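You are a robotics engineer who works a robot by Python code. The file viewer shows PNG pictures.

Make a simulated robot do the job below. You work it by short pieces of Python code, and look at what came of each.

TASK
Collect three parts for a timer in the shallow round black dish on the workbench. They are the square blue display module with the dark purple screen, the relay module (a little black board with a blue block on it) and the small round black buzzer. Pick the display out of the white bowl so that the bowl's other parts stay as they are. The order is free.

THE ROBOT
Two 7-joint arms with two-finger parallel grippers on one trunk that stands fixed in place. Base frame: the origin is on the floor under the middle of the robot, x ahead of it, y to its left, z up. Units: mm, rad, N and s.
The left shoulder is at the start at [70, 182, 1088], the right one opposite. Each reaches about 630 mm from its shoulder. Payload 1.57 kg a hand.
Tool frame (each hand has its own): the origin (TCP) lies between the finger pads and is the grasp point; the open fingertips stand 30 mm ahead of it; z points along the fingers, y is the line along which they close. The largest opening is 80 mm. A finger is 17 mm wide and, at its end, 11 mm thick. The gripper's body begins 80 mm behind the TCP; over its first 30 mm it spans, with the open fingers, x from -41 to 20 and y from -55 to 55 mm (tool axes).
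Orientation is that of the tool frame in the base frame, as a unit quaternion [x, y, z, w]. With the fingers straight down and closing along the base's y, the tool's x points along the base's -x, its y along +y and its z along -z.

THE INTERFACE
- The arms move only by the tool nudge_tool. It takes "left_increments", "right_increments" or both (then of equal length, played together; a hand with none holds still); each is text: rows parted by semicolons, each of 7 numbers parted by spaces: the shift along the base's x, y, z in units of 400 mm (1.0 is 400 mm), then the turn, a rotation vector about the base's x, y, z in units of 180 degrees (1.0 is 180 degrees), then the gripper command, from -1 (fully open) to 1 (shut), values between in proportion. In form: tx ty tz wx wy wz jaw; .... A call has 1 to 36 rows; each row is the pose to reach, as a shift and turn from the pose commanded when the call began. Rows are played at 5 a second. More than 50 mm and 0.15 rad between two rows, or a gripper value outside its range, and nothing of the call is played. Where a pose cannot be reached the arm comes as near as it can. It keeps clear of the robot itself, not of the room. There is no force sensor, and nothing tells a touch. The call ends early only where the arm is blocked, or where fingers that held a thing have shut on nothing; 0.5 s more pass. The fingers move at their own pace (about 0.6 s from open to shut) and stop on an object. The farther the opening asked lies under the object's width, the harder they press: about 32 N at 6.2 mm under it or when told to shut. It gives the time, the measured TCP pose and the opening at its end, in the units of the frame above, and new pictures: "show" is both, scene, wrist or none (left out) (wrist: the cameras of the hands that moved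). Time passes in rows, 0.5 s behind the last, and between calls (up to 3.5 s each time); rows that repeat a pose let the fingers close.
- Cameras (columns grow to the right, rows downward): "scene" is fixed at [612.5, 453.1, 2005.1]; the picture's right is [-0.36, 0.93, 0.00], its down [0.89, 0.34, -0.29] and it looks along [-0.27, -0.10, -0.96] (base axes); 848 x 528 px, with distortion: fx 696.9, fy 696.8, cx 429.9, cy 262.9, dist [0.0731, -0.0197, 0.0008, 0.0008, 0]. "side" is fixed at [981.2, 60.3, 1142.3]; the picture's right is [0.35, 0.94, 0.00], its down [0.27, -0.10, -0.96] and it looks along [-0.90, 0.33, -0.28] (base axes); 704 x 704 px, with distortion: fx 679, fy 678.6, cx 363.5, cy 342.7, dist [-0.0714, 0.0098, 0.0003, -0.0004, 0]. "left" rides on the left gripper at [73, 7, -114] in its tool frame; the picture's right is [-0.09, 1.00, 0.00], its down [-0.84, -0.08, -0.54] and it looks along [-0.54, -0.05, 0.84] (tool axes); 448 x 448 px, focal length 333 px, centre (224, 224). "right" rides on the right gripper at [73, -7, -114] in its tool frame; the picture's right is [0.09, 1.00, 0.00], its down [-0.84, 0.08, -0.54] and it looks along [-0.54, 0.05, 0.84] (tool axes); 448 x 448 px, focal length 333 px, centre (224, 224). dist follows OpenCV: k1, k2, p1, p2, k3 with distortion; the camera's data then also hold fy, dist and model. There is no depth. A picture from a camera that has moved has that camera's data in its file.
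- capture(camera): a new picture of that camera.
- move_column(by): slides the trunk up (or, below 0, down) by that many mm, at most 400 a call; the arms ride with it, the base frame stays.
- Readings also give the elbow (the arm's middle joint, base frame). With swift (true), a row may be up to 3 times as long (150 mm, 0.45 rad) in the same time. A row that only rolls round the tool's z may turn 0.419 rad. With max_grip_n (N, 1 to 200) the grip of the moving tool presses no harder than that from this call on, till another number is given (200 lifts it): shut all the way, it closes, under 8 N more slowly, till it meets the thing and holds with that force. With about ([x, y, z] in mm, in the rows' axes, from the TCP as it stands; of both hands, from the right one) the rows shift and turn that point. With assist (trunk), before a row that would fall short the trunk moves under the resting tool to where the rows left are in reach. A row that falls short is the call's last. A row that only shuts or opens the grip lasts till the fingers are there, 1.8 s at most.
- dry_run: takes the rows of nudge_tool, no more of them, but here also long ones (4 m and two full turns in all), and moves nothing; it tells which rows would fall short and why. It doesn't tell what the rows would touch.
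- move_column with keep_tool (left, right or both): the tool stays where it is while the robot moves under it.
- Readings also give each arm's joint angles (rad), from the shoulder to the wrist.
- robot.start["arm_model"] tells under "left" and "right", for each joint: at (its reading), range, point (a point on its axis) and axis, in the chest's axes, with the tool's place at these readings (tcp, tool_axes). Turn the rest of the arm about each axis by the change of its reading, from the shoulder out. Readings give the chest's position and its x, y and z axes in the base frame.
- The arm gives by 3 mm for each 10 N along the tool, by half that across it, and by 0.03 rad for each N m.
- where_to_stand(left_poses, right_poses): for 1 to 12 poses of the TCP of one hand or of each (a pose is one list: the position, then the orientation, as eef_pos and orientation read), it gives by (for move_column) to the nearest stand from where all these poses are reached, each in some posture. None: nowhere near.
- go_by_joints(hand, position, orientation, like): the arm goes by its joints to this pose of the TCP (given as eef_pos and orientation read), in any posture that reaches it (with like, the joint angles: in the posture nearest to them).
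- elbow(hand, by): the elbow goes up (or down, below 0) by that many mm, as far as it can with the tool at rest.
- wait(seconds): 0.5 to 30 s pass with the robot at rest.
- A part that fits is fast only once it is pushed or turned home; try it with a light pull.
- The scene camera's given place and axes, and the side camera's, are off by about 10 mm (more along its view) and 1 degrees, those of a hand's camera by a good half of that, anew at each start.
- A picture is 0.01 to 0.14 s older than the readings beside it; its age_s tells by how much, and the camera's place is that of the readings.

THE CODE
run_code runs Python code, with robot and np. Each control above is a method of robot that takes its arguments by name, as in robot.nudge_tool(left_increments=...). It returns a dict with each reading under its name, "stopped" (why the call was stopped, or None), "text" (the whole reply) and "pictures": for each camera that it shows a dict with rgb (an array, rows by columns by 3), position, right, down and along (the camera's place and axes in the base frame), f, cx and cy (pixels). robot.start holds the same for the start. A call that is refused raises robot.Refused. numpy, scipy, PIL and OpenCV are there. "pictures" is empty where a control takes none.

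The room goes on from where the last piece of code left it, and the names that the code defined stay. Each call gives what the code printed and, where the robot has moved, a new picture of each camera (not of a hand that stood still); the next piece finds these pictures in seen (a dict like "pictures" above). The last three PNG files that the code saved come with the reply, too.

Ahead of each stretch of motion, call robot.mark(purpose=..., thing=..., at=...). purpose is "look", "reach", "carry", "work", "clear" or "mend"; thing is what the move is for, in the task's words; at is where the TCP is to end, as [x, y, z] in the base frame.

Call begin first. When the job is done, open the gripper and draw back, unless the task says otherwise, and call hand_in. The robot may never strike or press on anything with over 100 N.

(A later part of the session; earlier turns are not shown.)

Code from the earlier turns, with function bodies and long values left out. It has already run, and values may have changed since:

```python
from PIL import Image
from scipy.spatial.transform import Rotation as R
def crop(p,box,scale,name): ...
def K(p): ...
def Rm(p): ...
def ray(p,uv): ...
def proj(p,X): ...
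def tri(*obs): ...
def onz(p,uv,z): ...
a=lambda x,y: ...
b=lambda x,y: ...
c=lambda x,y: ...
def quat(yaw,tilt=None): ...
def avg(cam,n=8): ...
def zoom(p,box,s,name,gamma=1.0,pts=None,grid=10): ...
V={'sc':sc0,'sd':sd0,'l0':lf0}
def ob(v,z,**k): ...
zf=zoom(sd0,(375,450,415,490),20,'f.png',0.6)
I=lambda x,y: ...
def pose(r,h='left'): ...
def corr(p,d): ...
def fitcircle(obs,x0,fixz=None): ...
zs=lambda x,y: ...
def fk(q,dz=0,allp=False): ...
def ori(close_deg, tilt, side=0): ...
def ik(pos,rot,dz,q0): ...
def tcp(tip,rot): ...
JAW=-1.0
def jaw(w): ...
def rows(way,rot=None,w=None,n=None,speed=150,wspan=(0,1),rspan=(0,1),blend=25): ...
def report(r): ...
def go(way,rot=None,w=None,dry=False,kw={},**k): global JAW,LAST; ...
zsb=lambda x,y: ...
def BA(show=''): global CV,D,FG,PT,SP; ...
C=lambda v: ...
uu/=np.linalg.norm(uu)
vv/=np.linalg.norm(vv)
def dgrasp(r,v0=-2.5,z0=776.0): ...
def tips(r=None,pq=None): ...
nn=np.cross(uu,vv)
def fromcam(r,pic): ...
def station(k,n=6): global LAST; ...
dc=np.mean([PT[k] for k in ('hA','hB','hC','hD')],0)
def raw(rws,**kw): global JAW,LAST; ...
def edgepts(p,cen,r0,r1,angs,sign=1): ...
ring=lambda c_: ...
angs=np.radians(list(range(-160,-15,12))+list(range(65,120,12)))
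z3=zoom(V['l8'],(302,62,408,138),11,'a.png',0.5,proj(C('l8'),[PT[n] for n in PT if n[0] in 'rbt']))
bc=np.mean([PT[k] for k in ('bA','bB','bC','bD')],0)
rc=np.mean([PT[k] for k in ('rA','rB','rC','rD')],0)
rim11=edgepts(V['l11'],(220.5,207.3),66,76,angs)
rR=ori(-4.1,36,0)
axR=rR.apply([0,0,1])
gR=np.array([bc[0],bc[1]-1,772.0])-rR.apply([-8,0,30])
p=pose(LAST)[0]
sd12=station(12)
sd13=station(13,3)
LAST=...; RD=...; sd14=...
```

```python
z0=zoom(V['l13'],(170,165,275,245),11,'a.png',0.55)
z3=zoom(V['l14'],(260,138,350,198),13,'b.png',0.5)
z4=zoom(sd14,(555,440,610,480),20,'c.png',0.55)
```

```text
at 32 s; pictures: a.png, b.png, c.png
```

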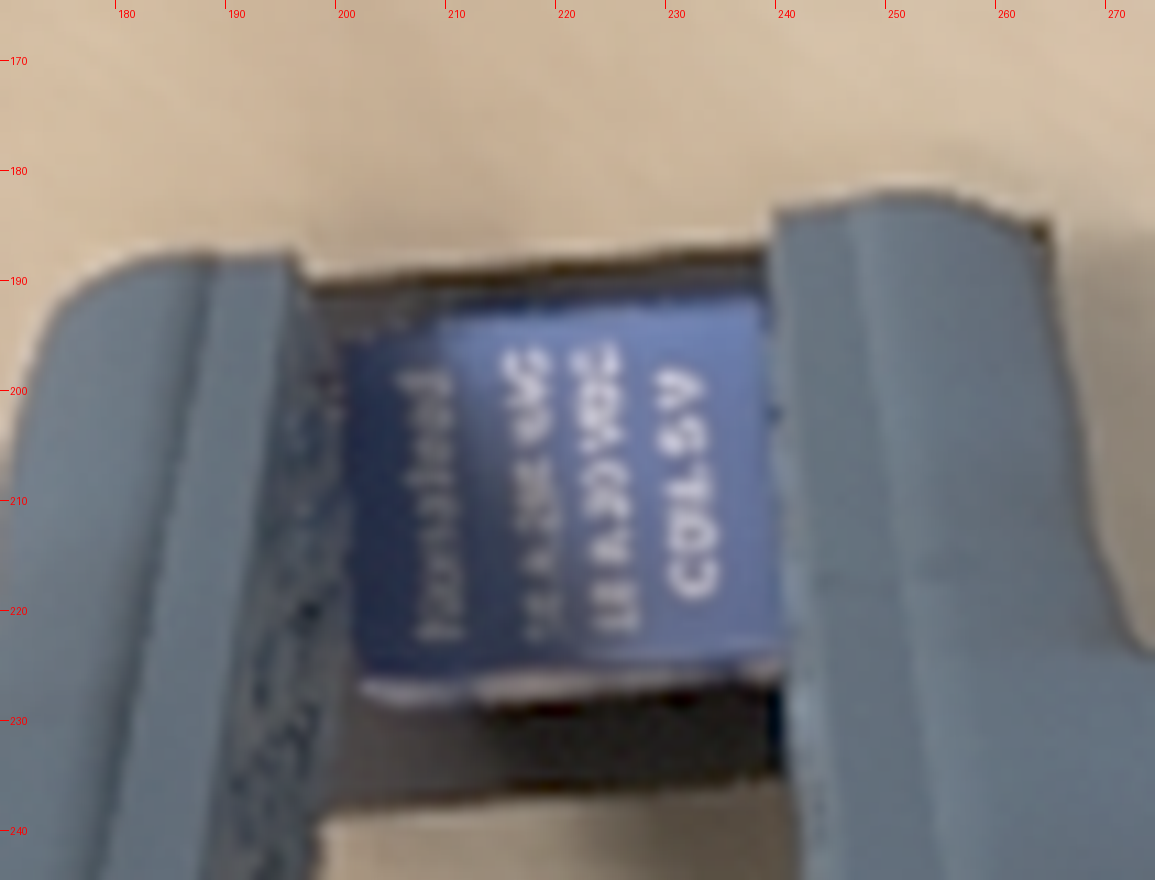

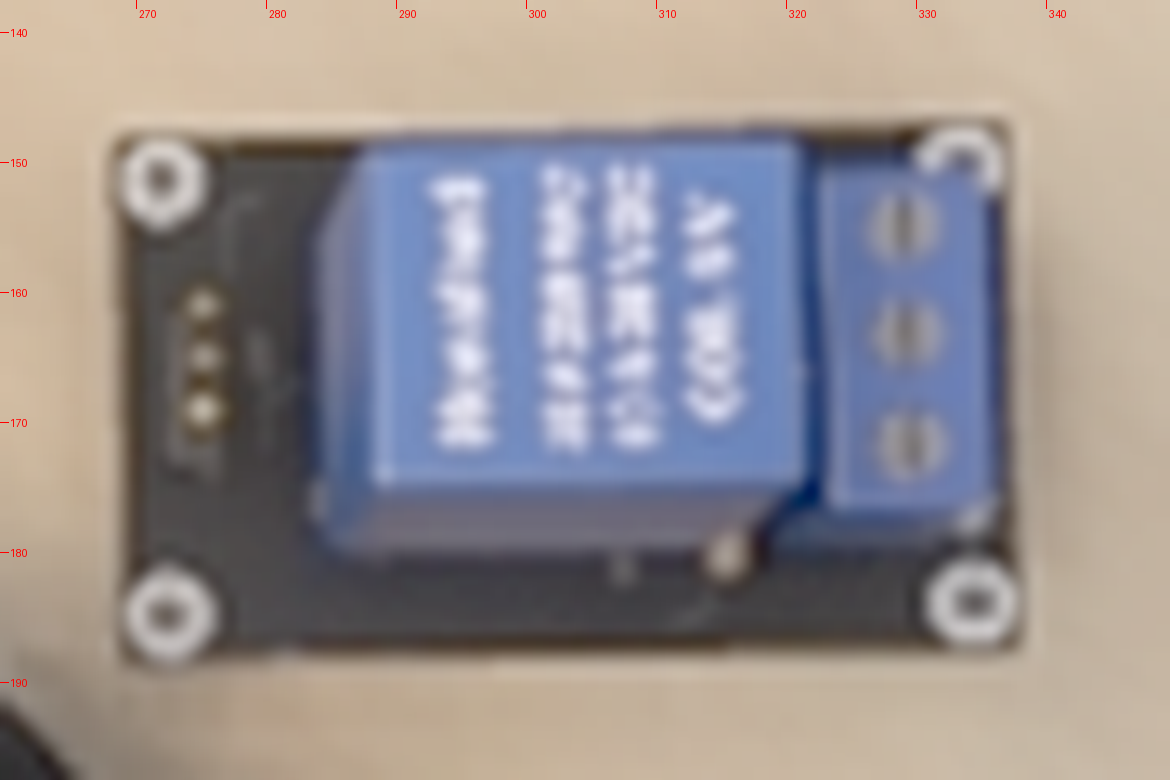

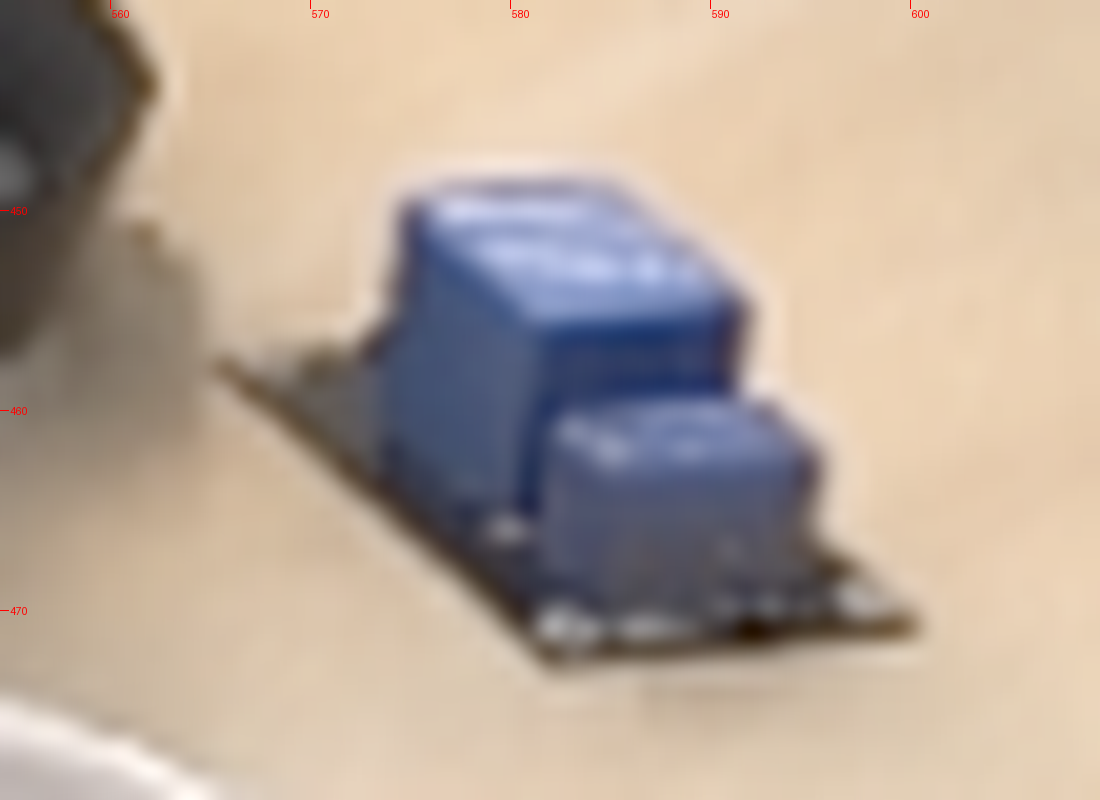

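```python
RL={n:onz(C('l14'),z3(*u),z) for n,u,z in [('A',(120,663),760.4),('B',(1022,651),760.4),('C',(1010,120),760.4),('D',(112,135),760.4),('bA',(372,492),776.1),('bB',(808,484),776.1),('bC',(800,135),776.1),('bD',(362,145),776.1),('tB',(997,506),770.6),('tC',(985,168),770.6),('p1',(203,408),768.3),('p3',(203,302),768.3)]}
print(tri((C('l14'),z3(1022,651)),(C('sd'),z4(552,660))),tri((C('l14'),z3(1010,120)),(C('sd'),z4(922,620))),tri((C('l14'),z3(808,484)),(C('sd'),z4(538,322))))
rc=np.mean([RL[k] for k in 'ABCD'],0);ru=RL['B']+RL['C']-RL['A']-RL['D'];ru/=np.linalg.norm(ru);rv=np.cross([0,0,1],ru);ryaw=np.degrees(np.arctan2(ru[1],ru[0]))
print(rc,ryaw)
for n in RL: print(n,(RL[n]-rc)@np.c_[ru,rv,[0,0,1]])
sh=np.array([72.5,182,998.5])
for t in (18,20,22,25,30):
    r=ori(ryaw,t,0);print('A',t,np.linalg.norm(rc+2.6*ru+6*rv+[0,0,4]-r.apply([-8,0,240])-sh).round(1))
for t in (25,30,35):
  for s in (8,10,12):
    r=R.from_euler('z',ryaw,degrees=True)*R.from_euler('x',s,degrees=True)*R.from_euler('y',-t,degrees=True)*quat(180)
    w=rc-2*ru+[0,0,7]-r.apply([0,0,240]);print('B',t,s,np.linalg.norm(w-sh).round(1),w)
print('lamp',tri((C('sc'),(623,247)),(C('sd'),(521,372))))
```

```text
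(array([365.7, 583.6, 759.7]), [0.1, 0.1]) (array([369.3, 609. , 760.1]), [0.1, 0.1]) (array([352.6, 590.4, 775.6]), [0.2, 0.2])
[346.21 599.31 760.4 ] -7.989243624290246
A [-21.37 -12.89   0.  ]
B [ 21.38 -12.84   0.  ]
C [21.43 12.84  0.  ]
D [-21.44  12.89   0.  ]
bA [-11.54  -7.94  15.7 ]
bB [ 7.6  -7.85 15.7 ]
bC [ 7.58  7.82 15.7 ]
bD [-11.74   7.71  15.7 ]
tB [17.41 -7.86 10.2 ]
tC [17.24  7.7  10.2 ]
p1 [-18.1   -2.31   7.9 ]
p3 [-18.03   2.67   7.9 ]
A 18 446.3
A 20 439.3
A 22 432.5
A 25 422.5
A 30 406.8
B 25 8 435.4 [239.57 583.71 982.8 ]
B 25 10 428.1 [238.53 576.28 981.61]
B 25 12 421.0 [237.5  568.9  980.16]
B 30 8 432.8 [221.37 587.62 973.22]
B 30 10 425.9 [220.37 580.53 972.09]
B 30 12 419.0 [219.38 573.47 970.7 ]
B 35 8 431.8 [204.1  591.63 962.08]
B 35 10 425.2 [203.16 584.92 961.01]
B 35 12 418.7 [202.22 578.25 959.7 ]
lamp (array([137. , 637.9, 810.3]), [0.6, 0.6])
at 32 s; pictures: none, as the robot has not moved
```

```python
rR=ori(ryaw,28,0);axR=rR.apply([0,0,1])
cn=rc-2.0*ru-2.6*rv+[.3,0,0];cn[2]=770.5
gR=cn-rR.apply([-8,0,30]);print(gR)
LAST=dict(LAST);LAST['left_eef_pos']=(np.array(LAST['left_eef_pos'])+RD)/2
go([gR-axR*25+[0,0,8],gR],rR,25,dry=True,n=10,wspan=(0,.3),rspan=(0,.7))
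robot.mark(purpose='mend',thing='relay module',at=list(gR))
go([gR-axR*25+[0,0,8],gR],rR,25,n=10,wspan=(0,.2),rspan=(0,.7))
RD=np.array(LAST['left_eef_pos'])
sd15=station(15)
z1=zoom(V['l15'],(170,165,275,245),10,'a.png',0.55,proj(C('l15'),list(RL.values())+list(tips())))
z2=zoom(sd15,(555,430,615,480),18,'b.png',0.5,proj(C('sd'),tips()))
```

```text
[343.19 590.06 800.74]
every row is in reach
t 34.0 stop None tcp [342.6 589.1 801.4] tip [344.46 602.93 774.84] w 25.2 q [1.112, 1.225, -0.833, 0.841, 0.85, -1.415, -2.159] elbow [155.1, 381.7, 972.4] chest [1.0, 3.3, 997.9]
 err [-0.59 -0.96  0.66] [-0.27  0.13  0.16]
cam-derived tcp [342.27 589.89 802.58]
at 34 s; pictures: scene, left, side, a.png, b.png
```

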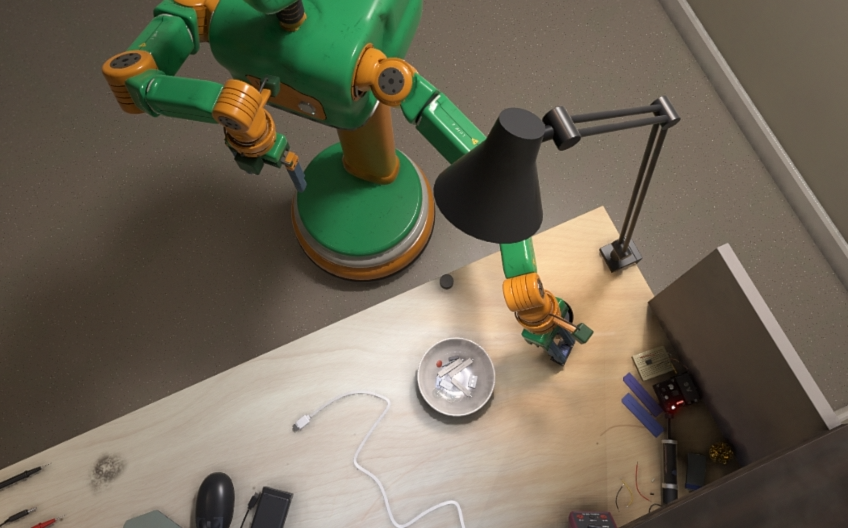

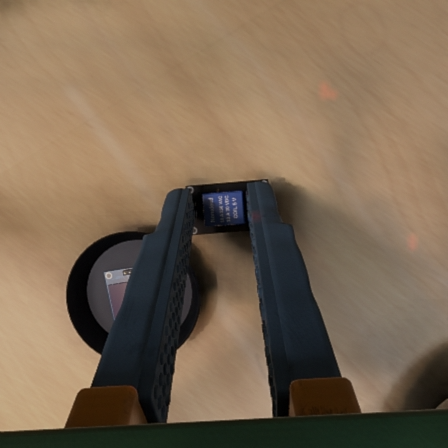

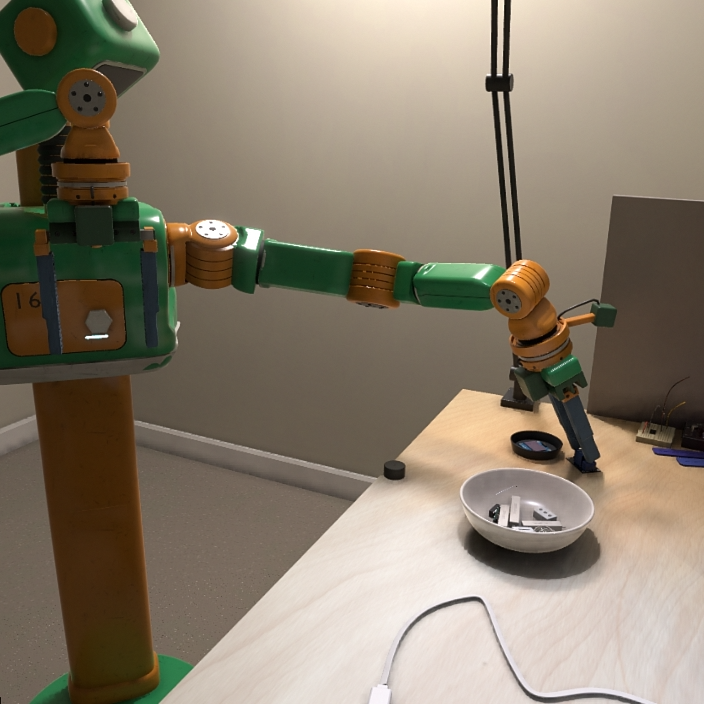

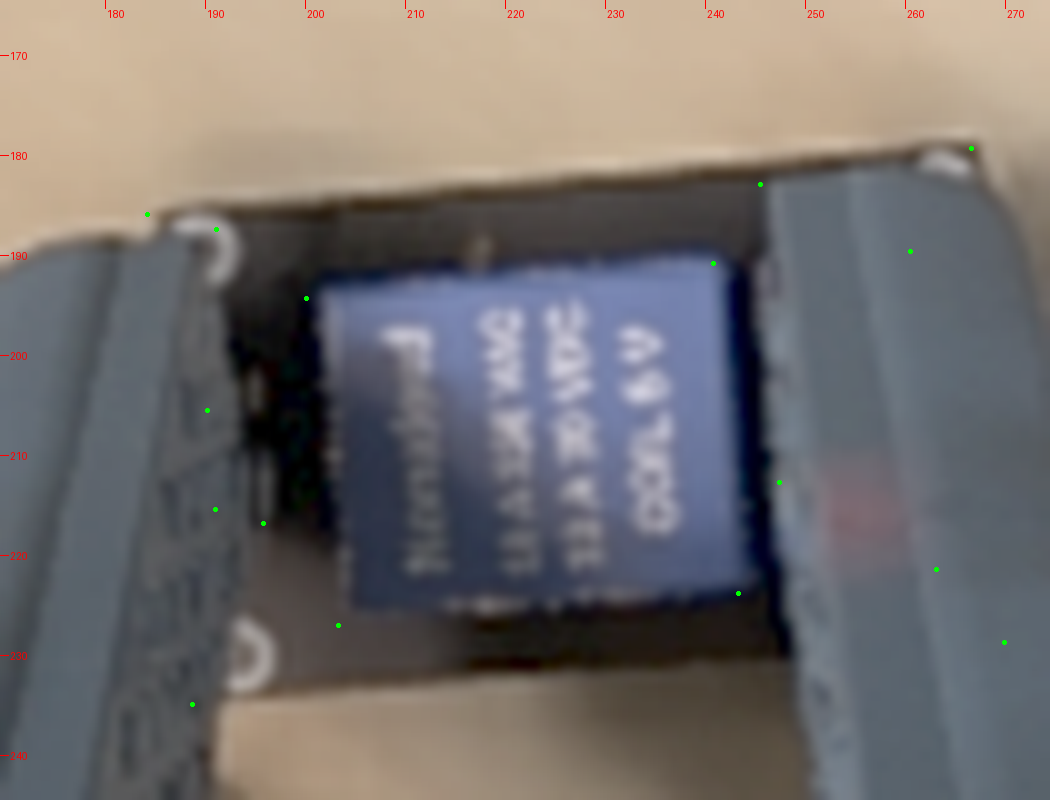

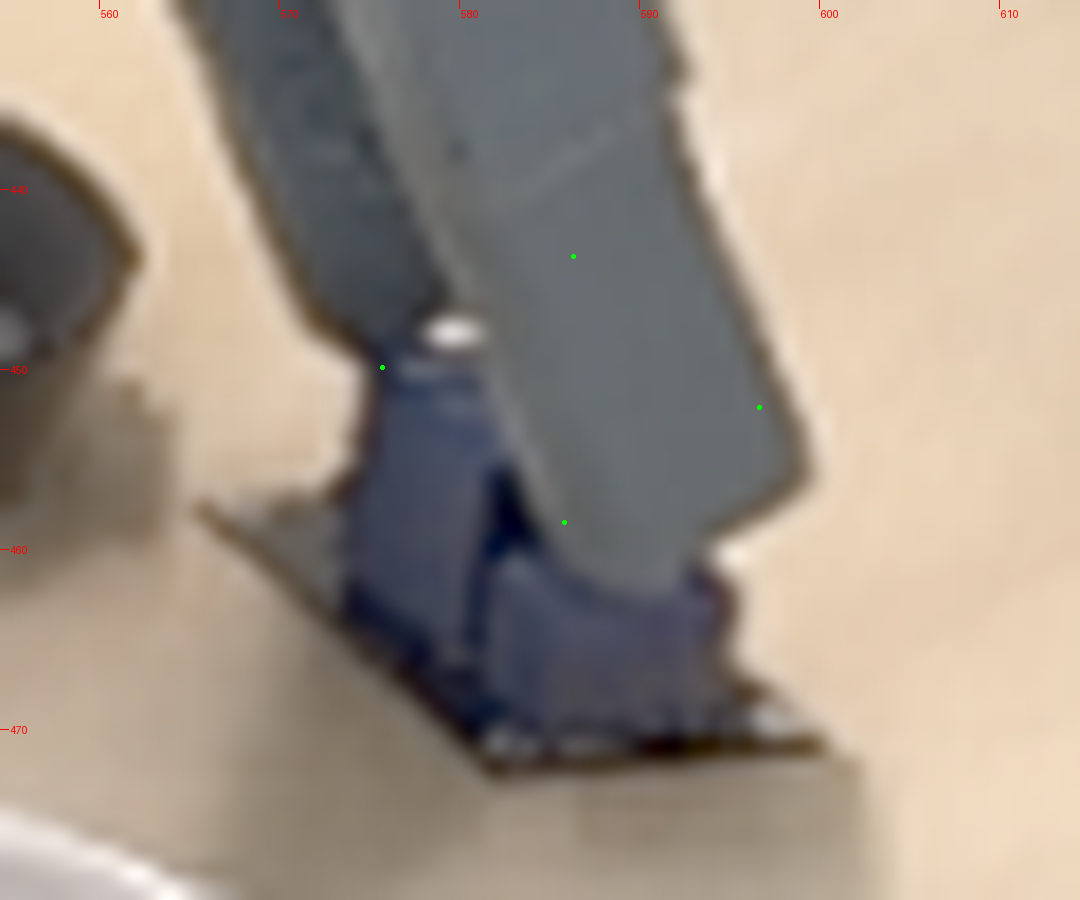

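```python
raw([(0.9,0,-1.5,JAW),(0.9,0,-1.5,JAW),(0.9,0,-1.5,1)],max_grip_n=18)
sd16=station(16,2)
z1=zoom(V['l16'],(170,165,275,245),8,'a.png',0.55)
raw([(0,0,1.5,1),(0,0,4.5,1)])
RD=np.array(LAST['left_eef_pos'])
sd17=station(17,6)
z1=zoom(V['l17'],(170,165,275,245),8,'b.png',0.55)
zoom(sd16,(555,430,615,480),11,'c1.png',0.5);zoom(robot.capture(camera='side')['pictures']['side'],(555,430,615,480),11,'c2.png',0.5)
Image.fromarray(np.hstack([np.array(Image.open(f)) for f in ('a.png','b.png')])).save('d.png')
Image.fromarray(np.hstack([np.array(Image.open(f)) for f in ('c1.png','c2.png')])).save('c.png')
import os
for f in ('a.png','b.png','c1.png','c2.png'): os.remove(f)
print(robot.capture(camera='left')['text'][:160])
```

```text
t 35.6 stop None tcp [344.4 590.1 802.3] tip [346.49 604.03 775.81] w 18.1 q [1.115, 1.216, -0.833, 0.826, 0.848, -1.401, -2.168] elbow [158.2, 380.4, 971.3] chest [1.1, 0.3, 998.7]
cam-derived tcp [344.01 589.69 802.22]
t 36.5 stop None tcp [344.3 590.5 804.1] tip [346.32 604.43 777.61] w 18.1 q [1.127, 1.218, -0.831, 0.826, 0.843, -1.414, -2.175] elbow [159.1, 379.6, 974.4] chest [1.9, 2.1, 999.3]
cam-derived tcp [343.19 590.36 803.85]
taken
at 36 s; pictures: scene, left, side, d.png, c.png
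```

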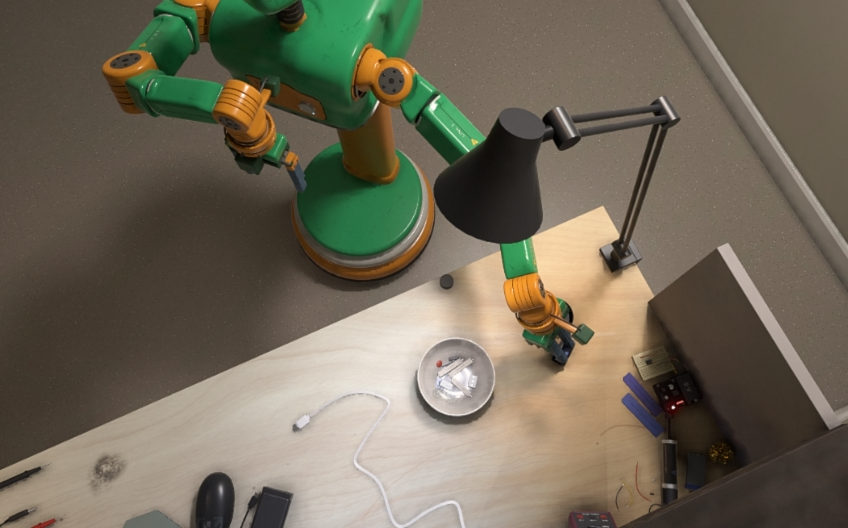

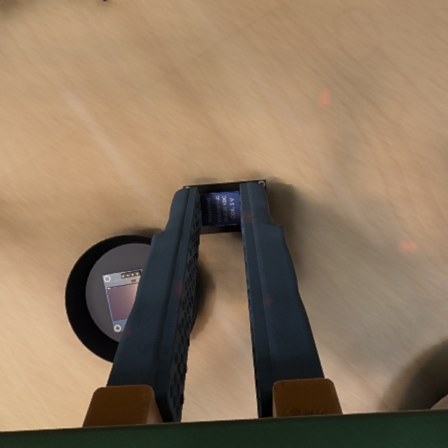

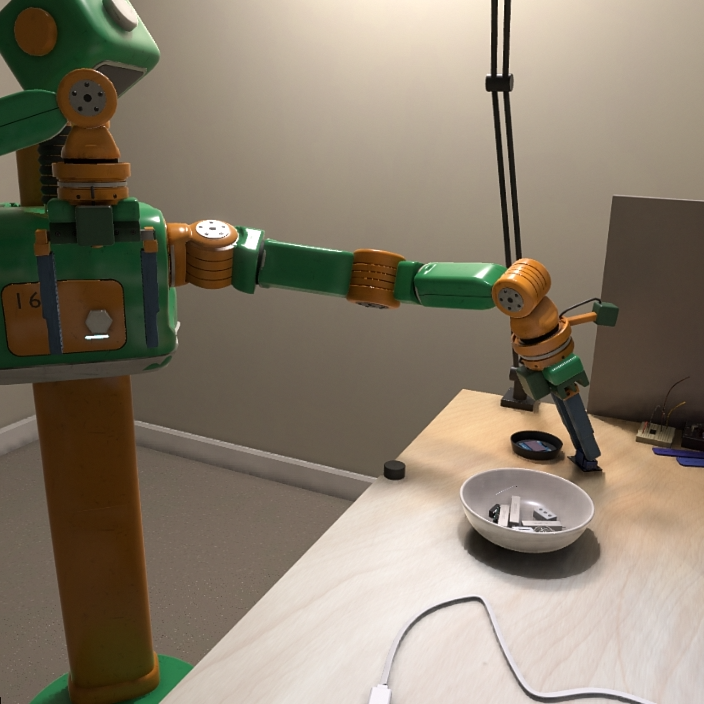

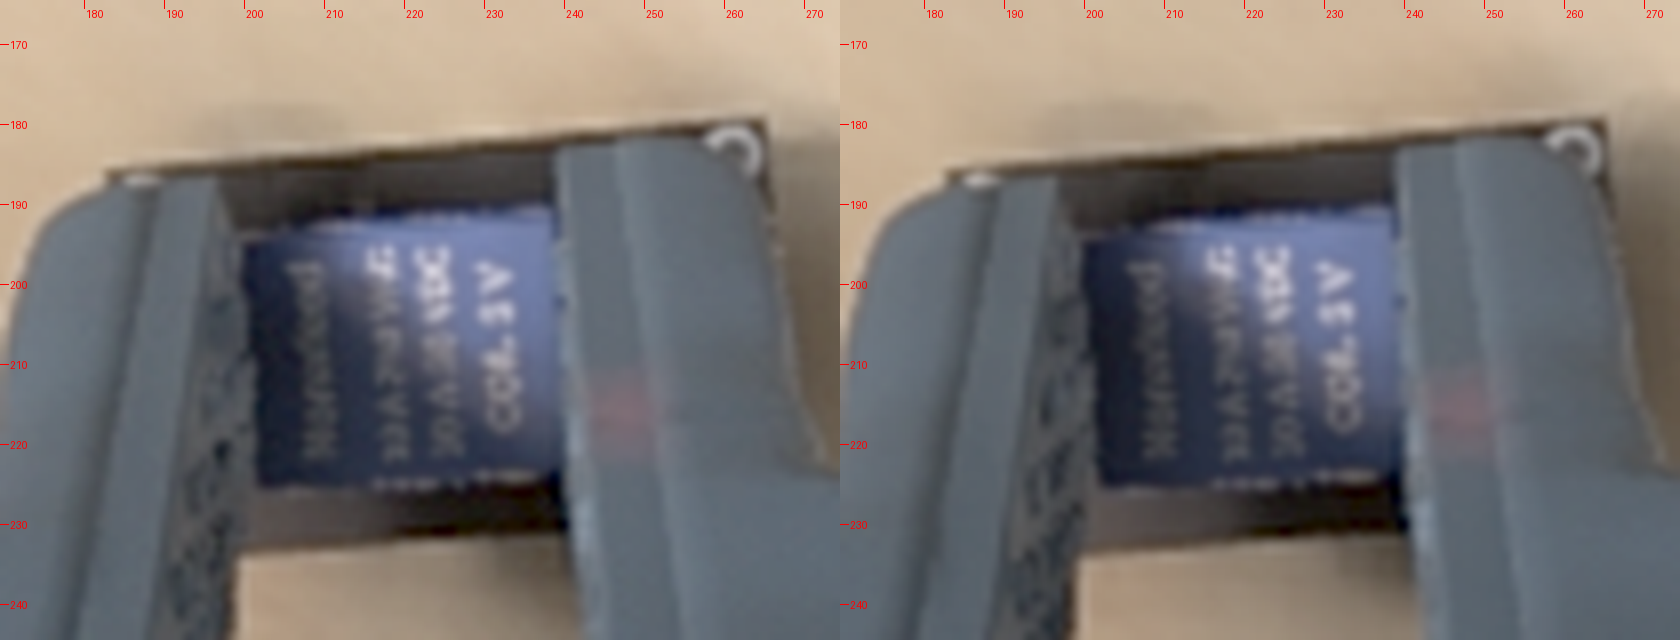

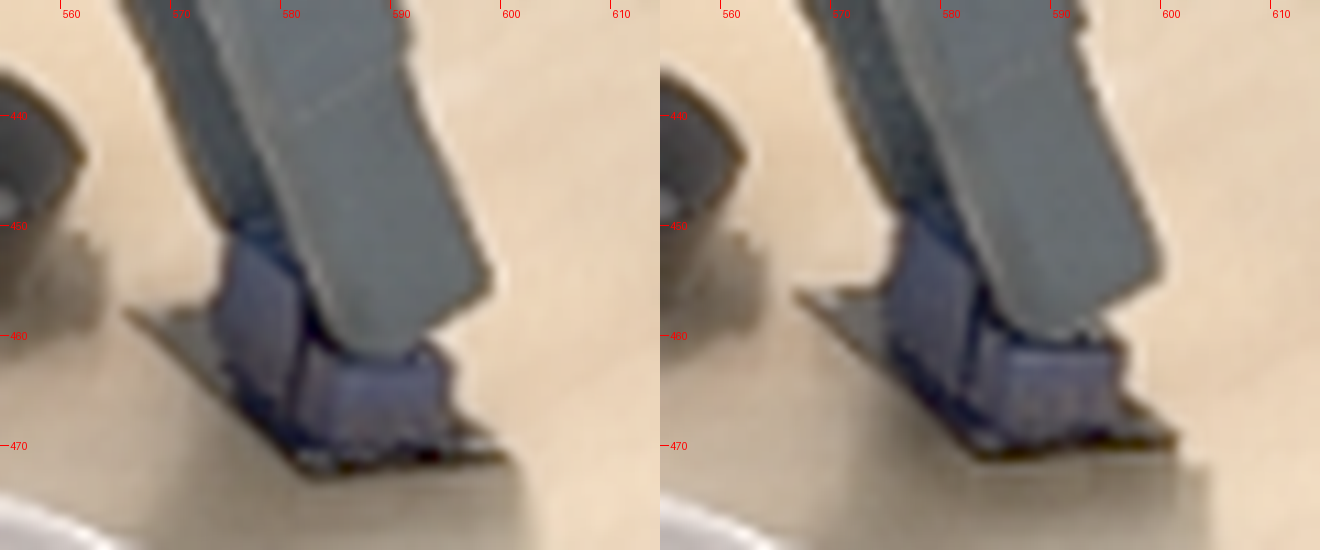

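```python
chk=avg('left',4)
df=np.abs(chk['rgb'][182:236,203:238].astype(float)-V['l17']['rgb'][182:236,203:238]).mean();print('change',df)
if df<4:
    p=(np.array(LAST['left_eef_pos'])+RD)/2;LAST=dict(LAST);LAST['left_eef_pos']=p
    DC=np.array([290.5,565.2,0])
    off=np.array([346.3-343.2,599.3-590.0,0])
    tgt=DC+6.0*rv-off;tgt[2]=821.0
    robot.mark(purpose='carry',thing='relay module',at=list(tgt-[0,0,11]))
    go([[p[0],p[1],822.5],tgt],None,None,n=12,blend=7)
    RD=np.array(LAST['left_eef_pos'])
    sd18=station(18)
    z1=zoom(V['l18'],(130,130,310,310),6,'a.png',0.5)
    z2=zoom(sd18,(490,395,590,470),12,'b.png',0.6)
```

```text
change 0.44250440917107586
t 39.1 stop None tcp [288.8 561.2 819.7] tip [290.82 575.13 793.21] w 18.2 q [0.869, 1.651, -0.888, 1.44, 1.159, -1.401, -1.861] elbow [79.4, 402.6, 1009.5] chest [1.6, 2.2, 999.4]
 err [ 0.57 -0.64 -1.3 ] None
cam-derived tcp [288.57 561.01 820.64]
at 39 s; pictures: scene, left, side, a.png, b.png
```

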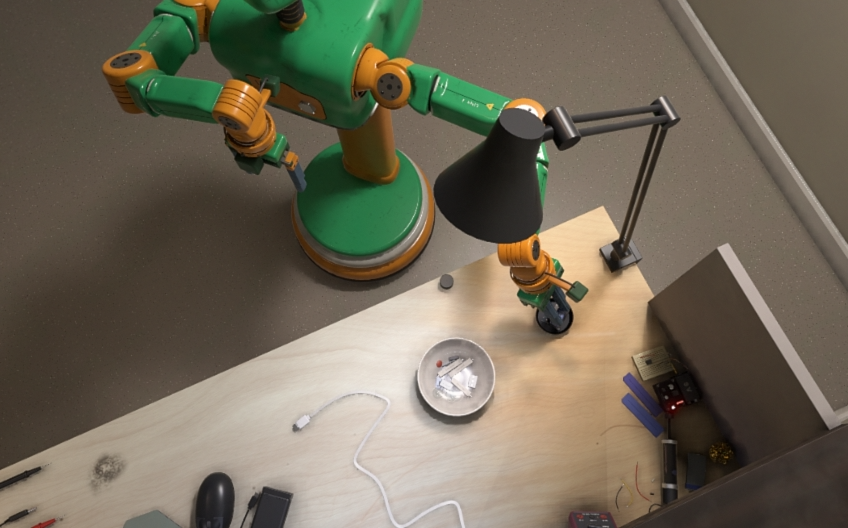

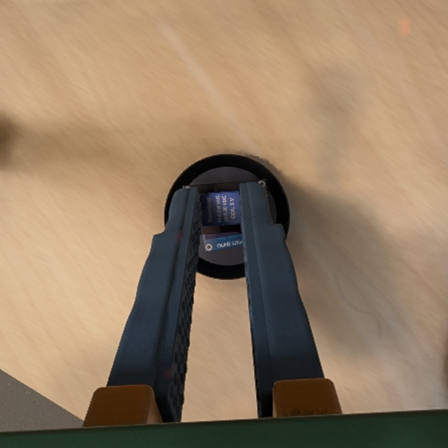

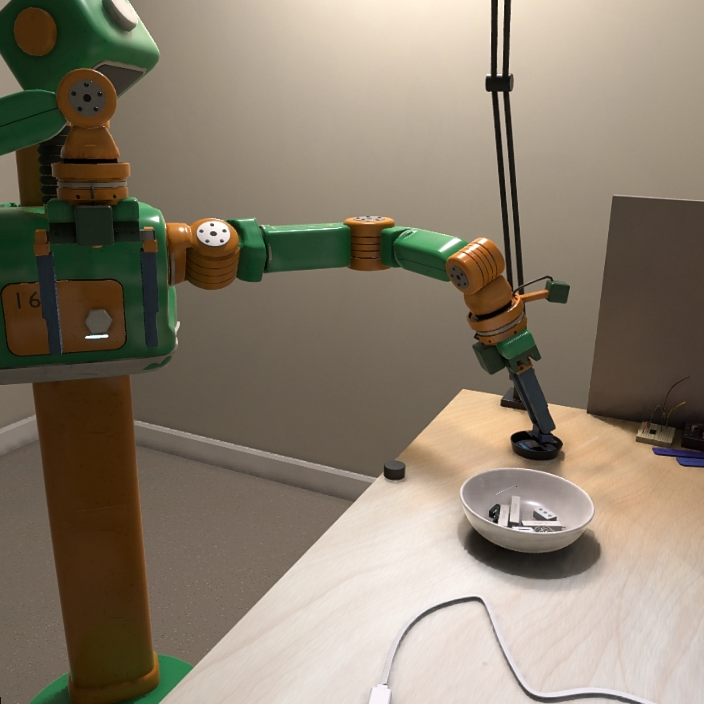

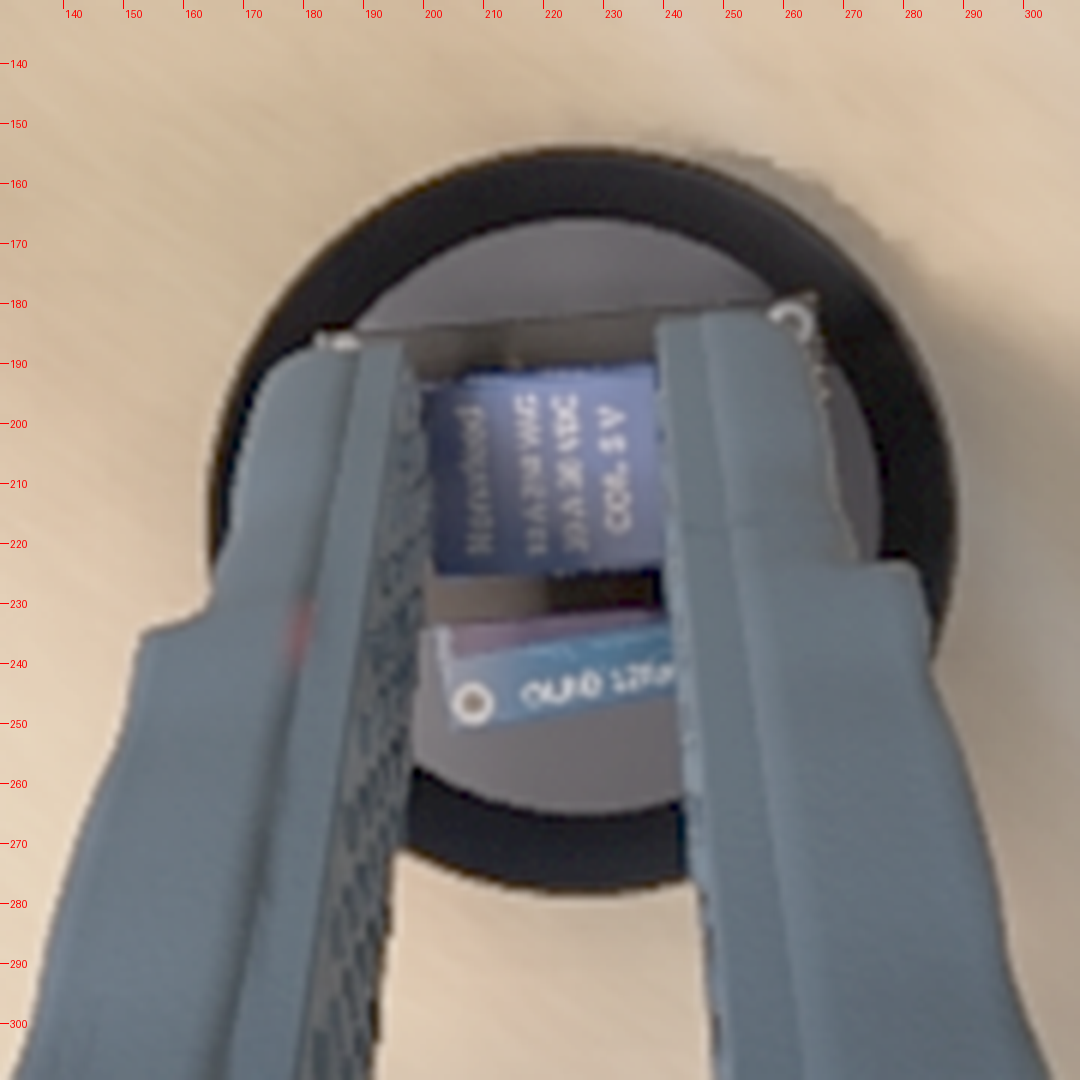

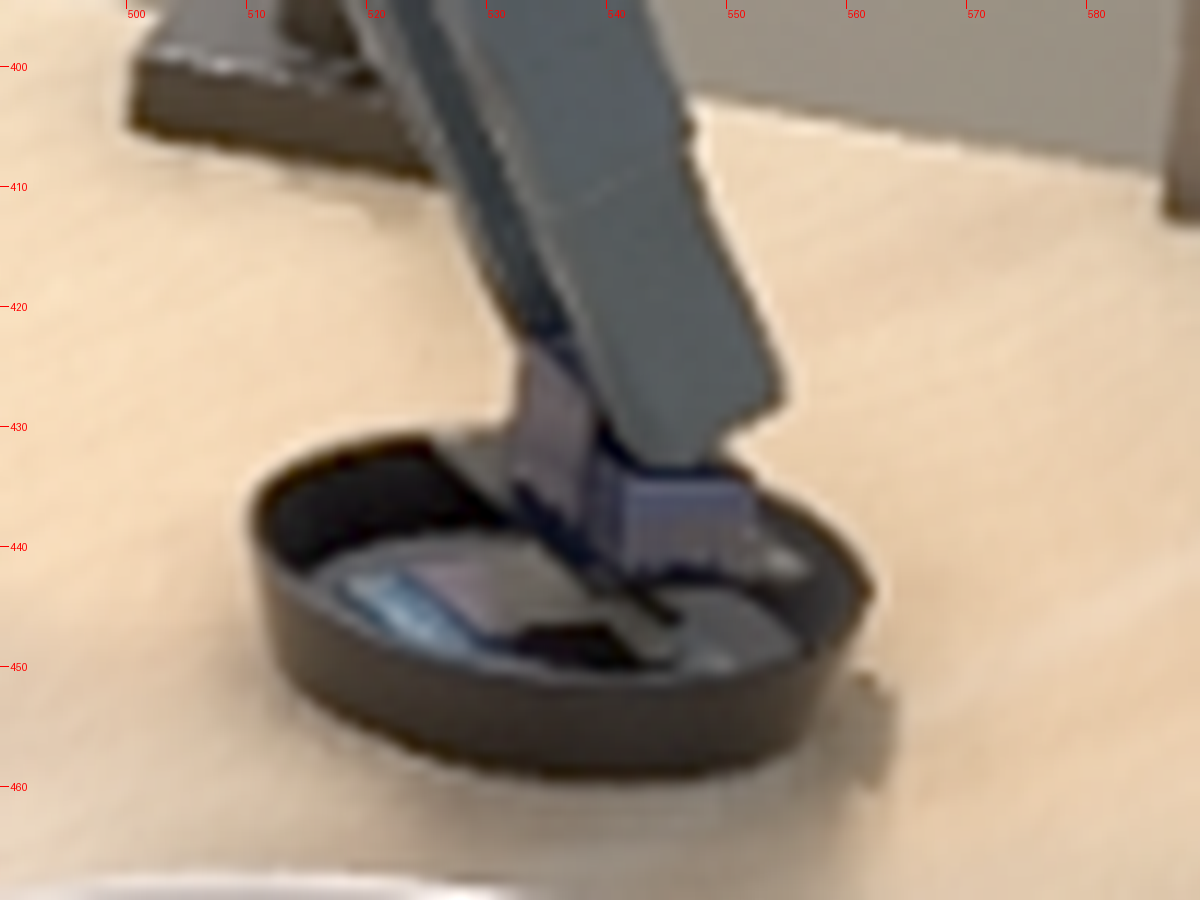

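```python
rim18=edgepts(V['l18'],(226.7,216.3),58,67,np.radians(list(range(-160,10,12))+list(range(78,116,12))))
dd=fitcircle([('l18',rim18)],[290,564,774,33],773.3)[0];print(dd)
zb_=760.4+(820.6-802.0)
cs=[onz(C('l18'),z1(*u),zb_) for u in [(318,338),(817,294)]];print(cs,np.linalg.norm(cs[0]-cs[1]))
for c_ in cs: print(((c_-[dd[0],dd[1],0])@np.c_[ru,rv]),np.hypot(*(c_[:2]-dd[:2])))
h=onz(C('l18'),z1(472,703),764.2);print((h-[dd[0],dd[1],0])@np.c_[ru,rv])
print('header',tri((C('l4'),(150+645/8-.5,140+330/8-.5)),(C('sd'),zsb(1072,256))),dc,(tri((C('l4'),(150+645/8-.5,140+330/8-.5)),(C('sd'),zsb(1072,256)))[0]-dc)@np.c_[uu,vv,nn])
```

```text
[290.78 565.21 760.46  33.85]
[array([272.47, 586.48, 779.  ]), array([315.24, 580.67, 779.  ])] 43.16502906975014
[-21.09  18.52] 28.064092599521757
[22.07 18.71] 28.939040860989312
[-11.92 -16.47]
header (array([451.5, 480.5, 782.7]), [0.2, 0.2]) [448.1  466.16 778.1 ] [ 5.26 14.22  2.94]
at 39 s; pictures: none, as the robot has not moved
```

```python
p=pose(LAST)[0]
go([p+0.9*rv-0.5*ru+[0,0,-10.5]],None,None,n=5)
robot.mark(purpose='clear',thing='relay module',at=list(pose(LAST)[0]+[0,-10,25]))
raw([(0,0,0,jaw(25))])
RD=np.array(LAST['left_eef_pos'])
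sd19=station(19)
z1=zoom(V['l19'],(130,130,310,310),6,'a.png',0.5)
z2=zoom(sd19,(490,395,590,470),12,'b.png',0.6)
print('buz',fitcircle([('sd',[zf(*p) for p in [(182,285),(607,318),(400,393),(480,228)]]),('l0',[c(*p) for p in [(72,303),(157,300),(114,348)]])],[298,359,775,12]))
print('buz bottom',fitcircle([('sd',[zf(*p) for p in [(178,480),(596,520),(400,598),(260,565)]]),('l0',[c(*p) for p in [(114,251)]])],[298,359,762,12]))
LAST=dict(LAST);LAST['left_eef_pos']=(np.array(LAST['left_eef_pos'])+RD)/2;p=pose(LAST)[0]
rB=ori(ryaw,9,0);axB=rB.apply([0,0,1])
gB=tcp(np.r_[PT['buz'][:2],768.3]+2.0*rv,rB);print(gB)
go([p-axR*35,gB+[0,0,50],gB],rB,34,dry=True,n=16,rspan=(.1,.85))
```

```text
t 40.6 stop None tcp [287.6 562.4 809.7] tip [289.62 576.33 783.21] w 18.2 q [0.845, 1.655, -0.918, 1.442, 1.164, -1.354, -1.84] elbow [79.4, 402.6, 1009.5] chest [1.6, 2.1, 999.4]
 err [-0.6   0.43 -0.44] None
t 41.2 stop None tcp [287.5 562.7 810. ] tip [289.48 576.6  783.49] w 25.0 q [0.846, 1.649, -0.915, 1.438, 1.162, -1.36, -1.841] elbow [79.4, 399.3, 1008.2] chest [1.6, 2.1, 999.4]
cam-derived tcp [287.9  562.32 810.57]
buz (array([298.27, 360.08, 773.04,  12.59]), np.float64(0.2))
buz bottom (array([298.42, 360.11, 760.33,  12.62]), np.float64(0.11))
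[297.87 357.22 797.93]
every row is in reach
at 41 s; pictures: scene, left, side, a.png, b.png
```

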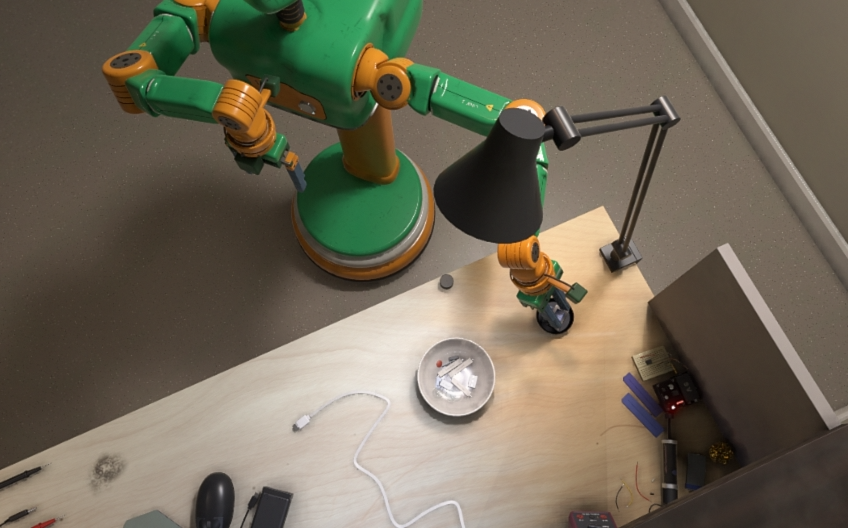

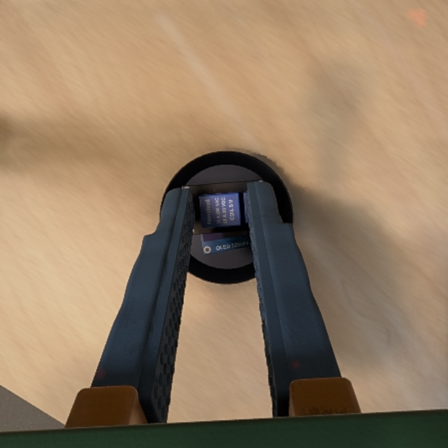

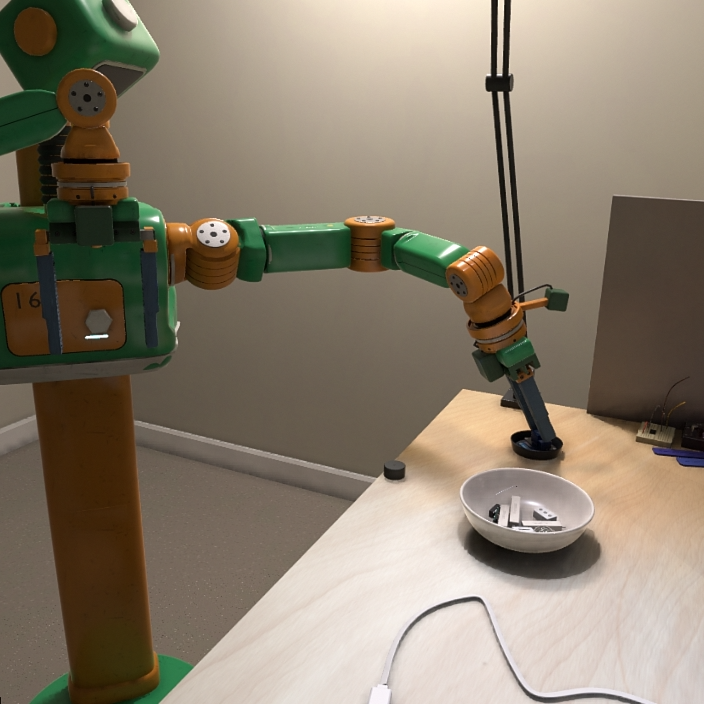

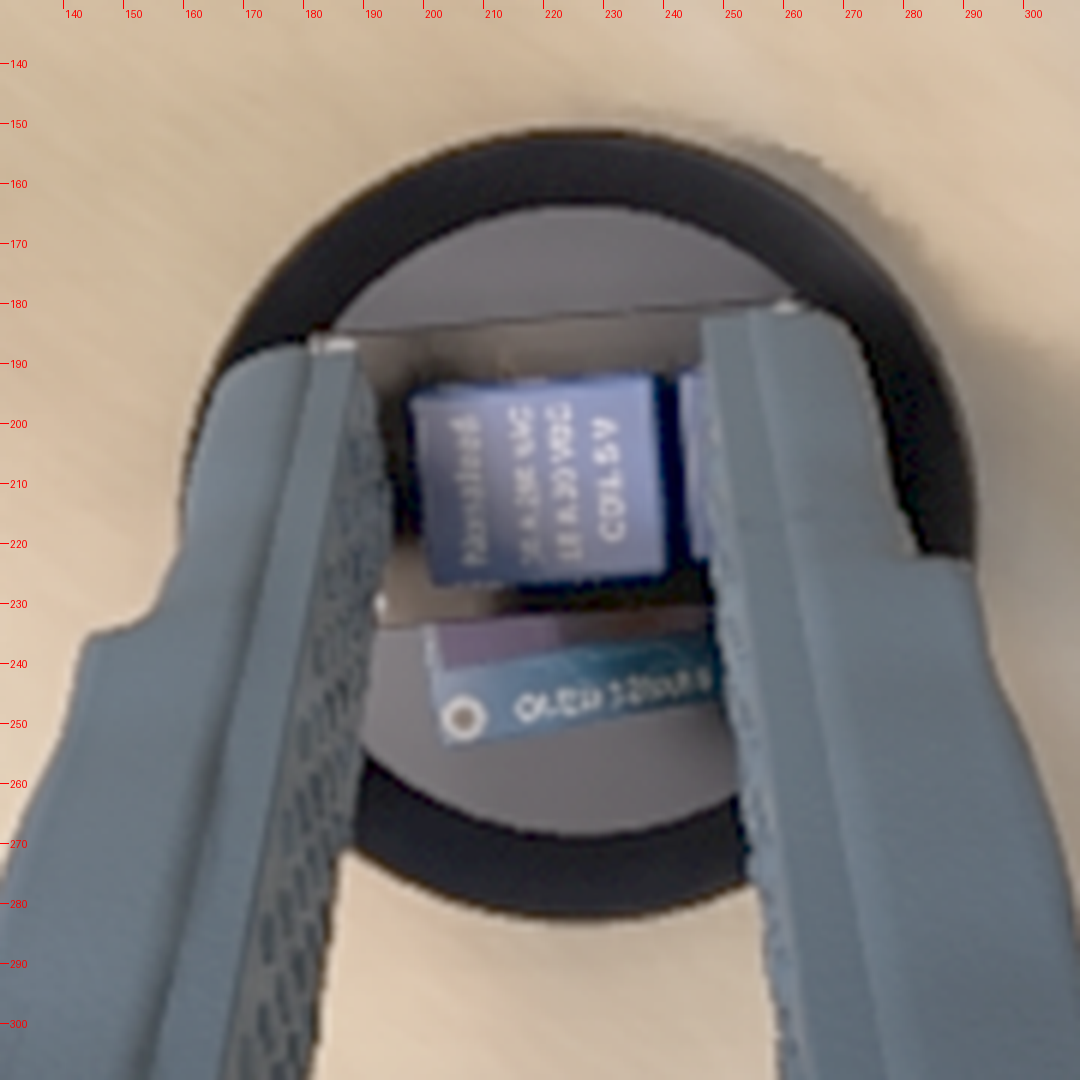

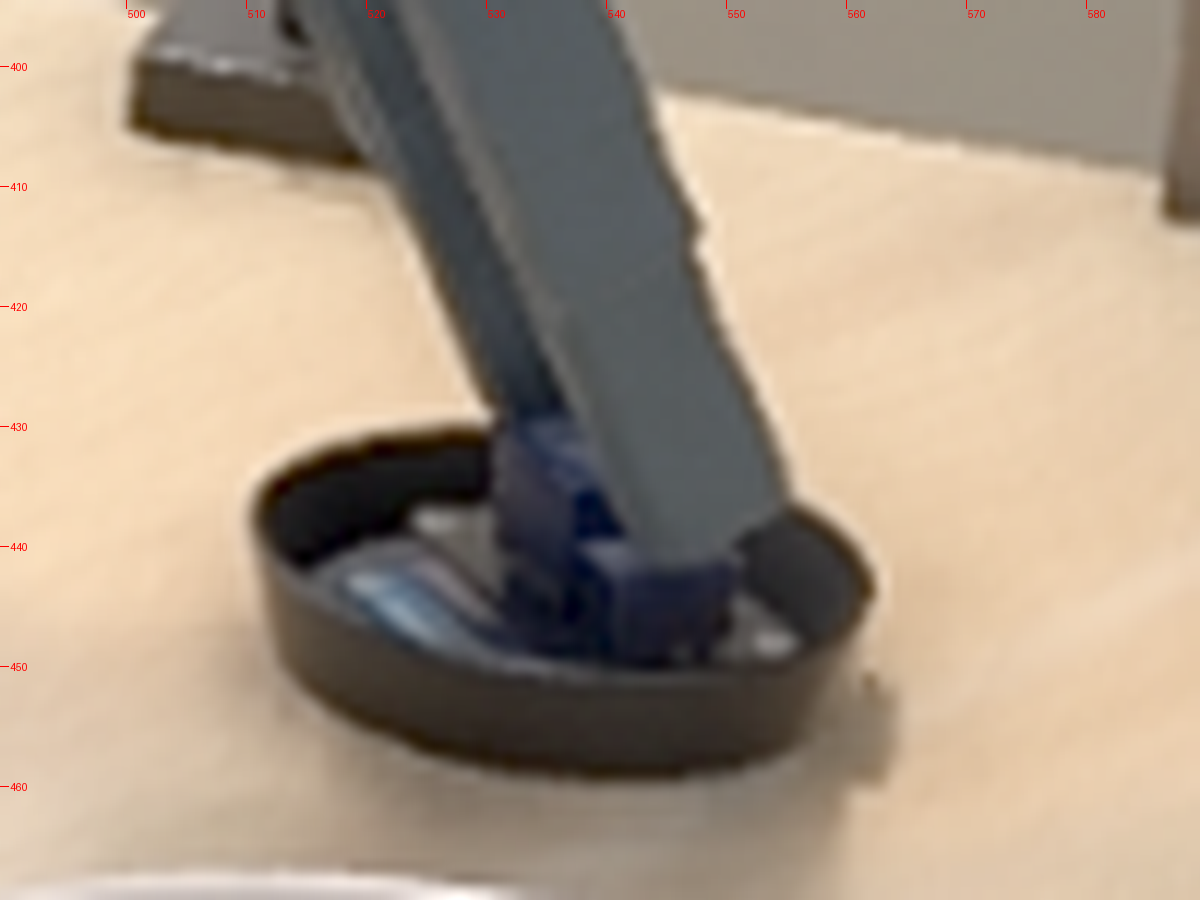

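```python
robot.mark(purpose='reach',thing='buzzer',at=list(gB))
go([p-axR*38,gB+[0,0,45],gB],rB,36,n=16,rspan=(.1,.85),wspan=(.15,.8))
RD=np.array(LAST['left_eef_pos'])
sd20=station(20);sc20=avg('scene',6)
z1=zoom(V['l20'],(150,140,290,260),7,'a.png',0.6,proj(C('l20'),[PT['buz']]))
z2=zoom(sd20,(365,430,425,490),15,'b.png',0.55,proj(C('sd'),tips()))
z3=zoom(sd20,(500,415,575,470),14,'c.png',0.5)
```

```text
t 45.4 stop None tcp [297.8 358.4 798.6] tip [298.26 363.24 769.  ] w 36.6 q [0.845, 1.487, -0.768, 2.009, 1.4, -1.723, -1.229] elbow [107.1, 396.0, 991.8] chest [1.7, 1.6, 999.4]
 err [-0.07  1.18  0.67] [0.38 0.34 0.21]
cam-derived tcp [298.68 357.43 799.08]
at 45 s; pictures: scene, left, side, a.png, b.png, c.png
```

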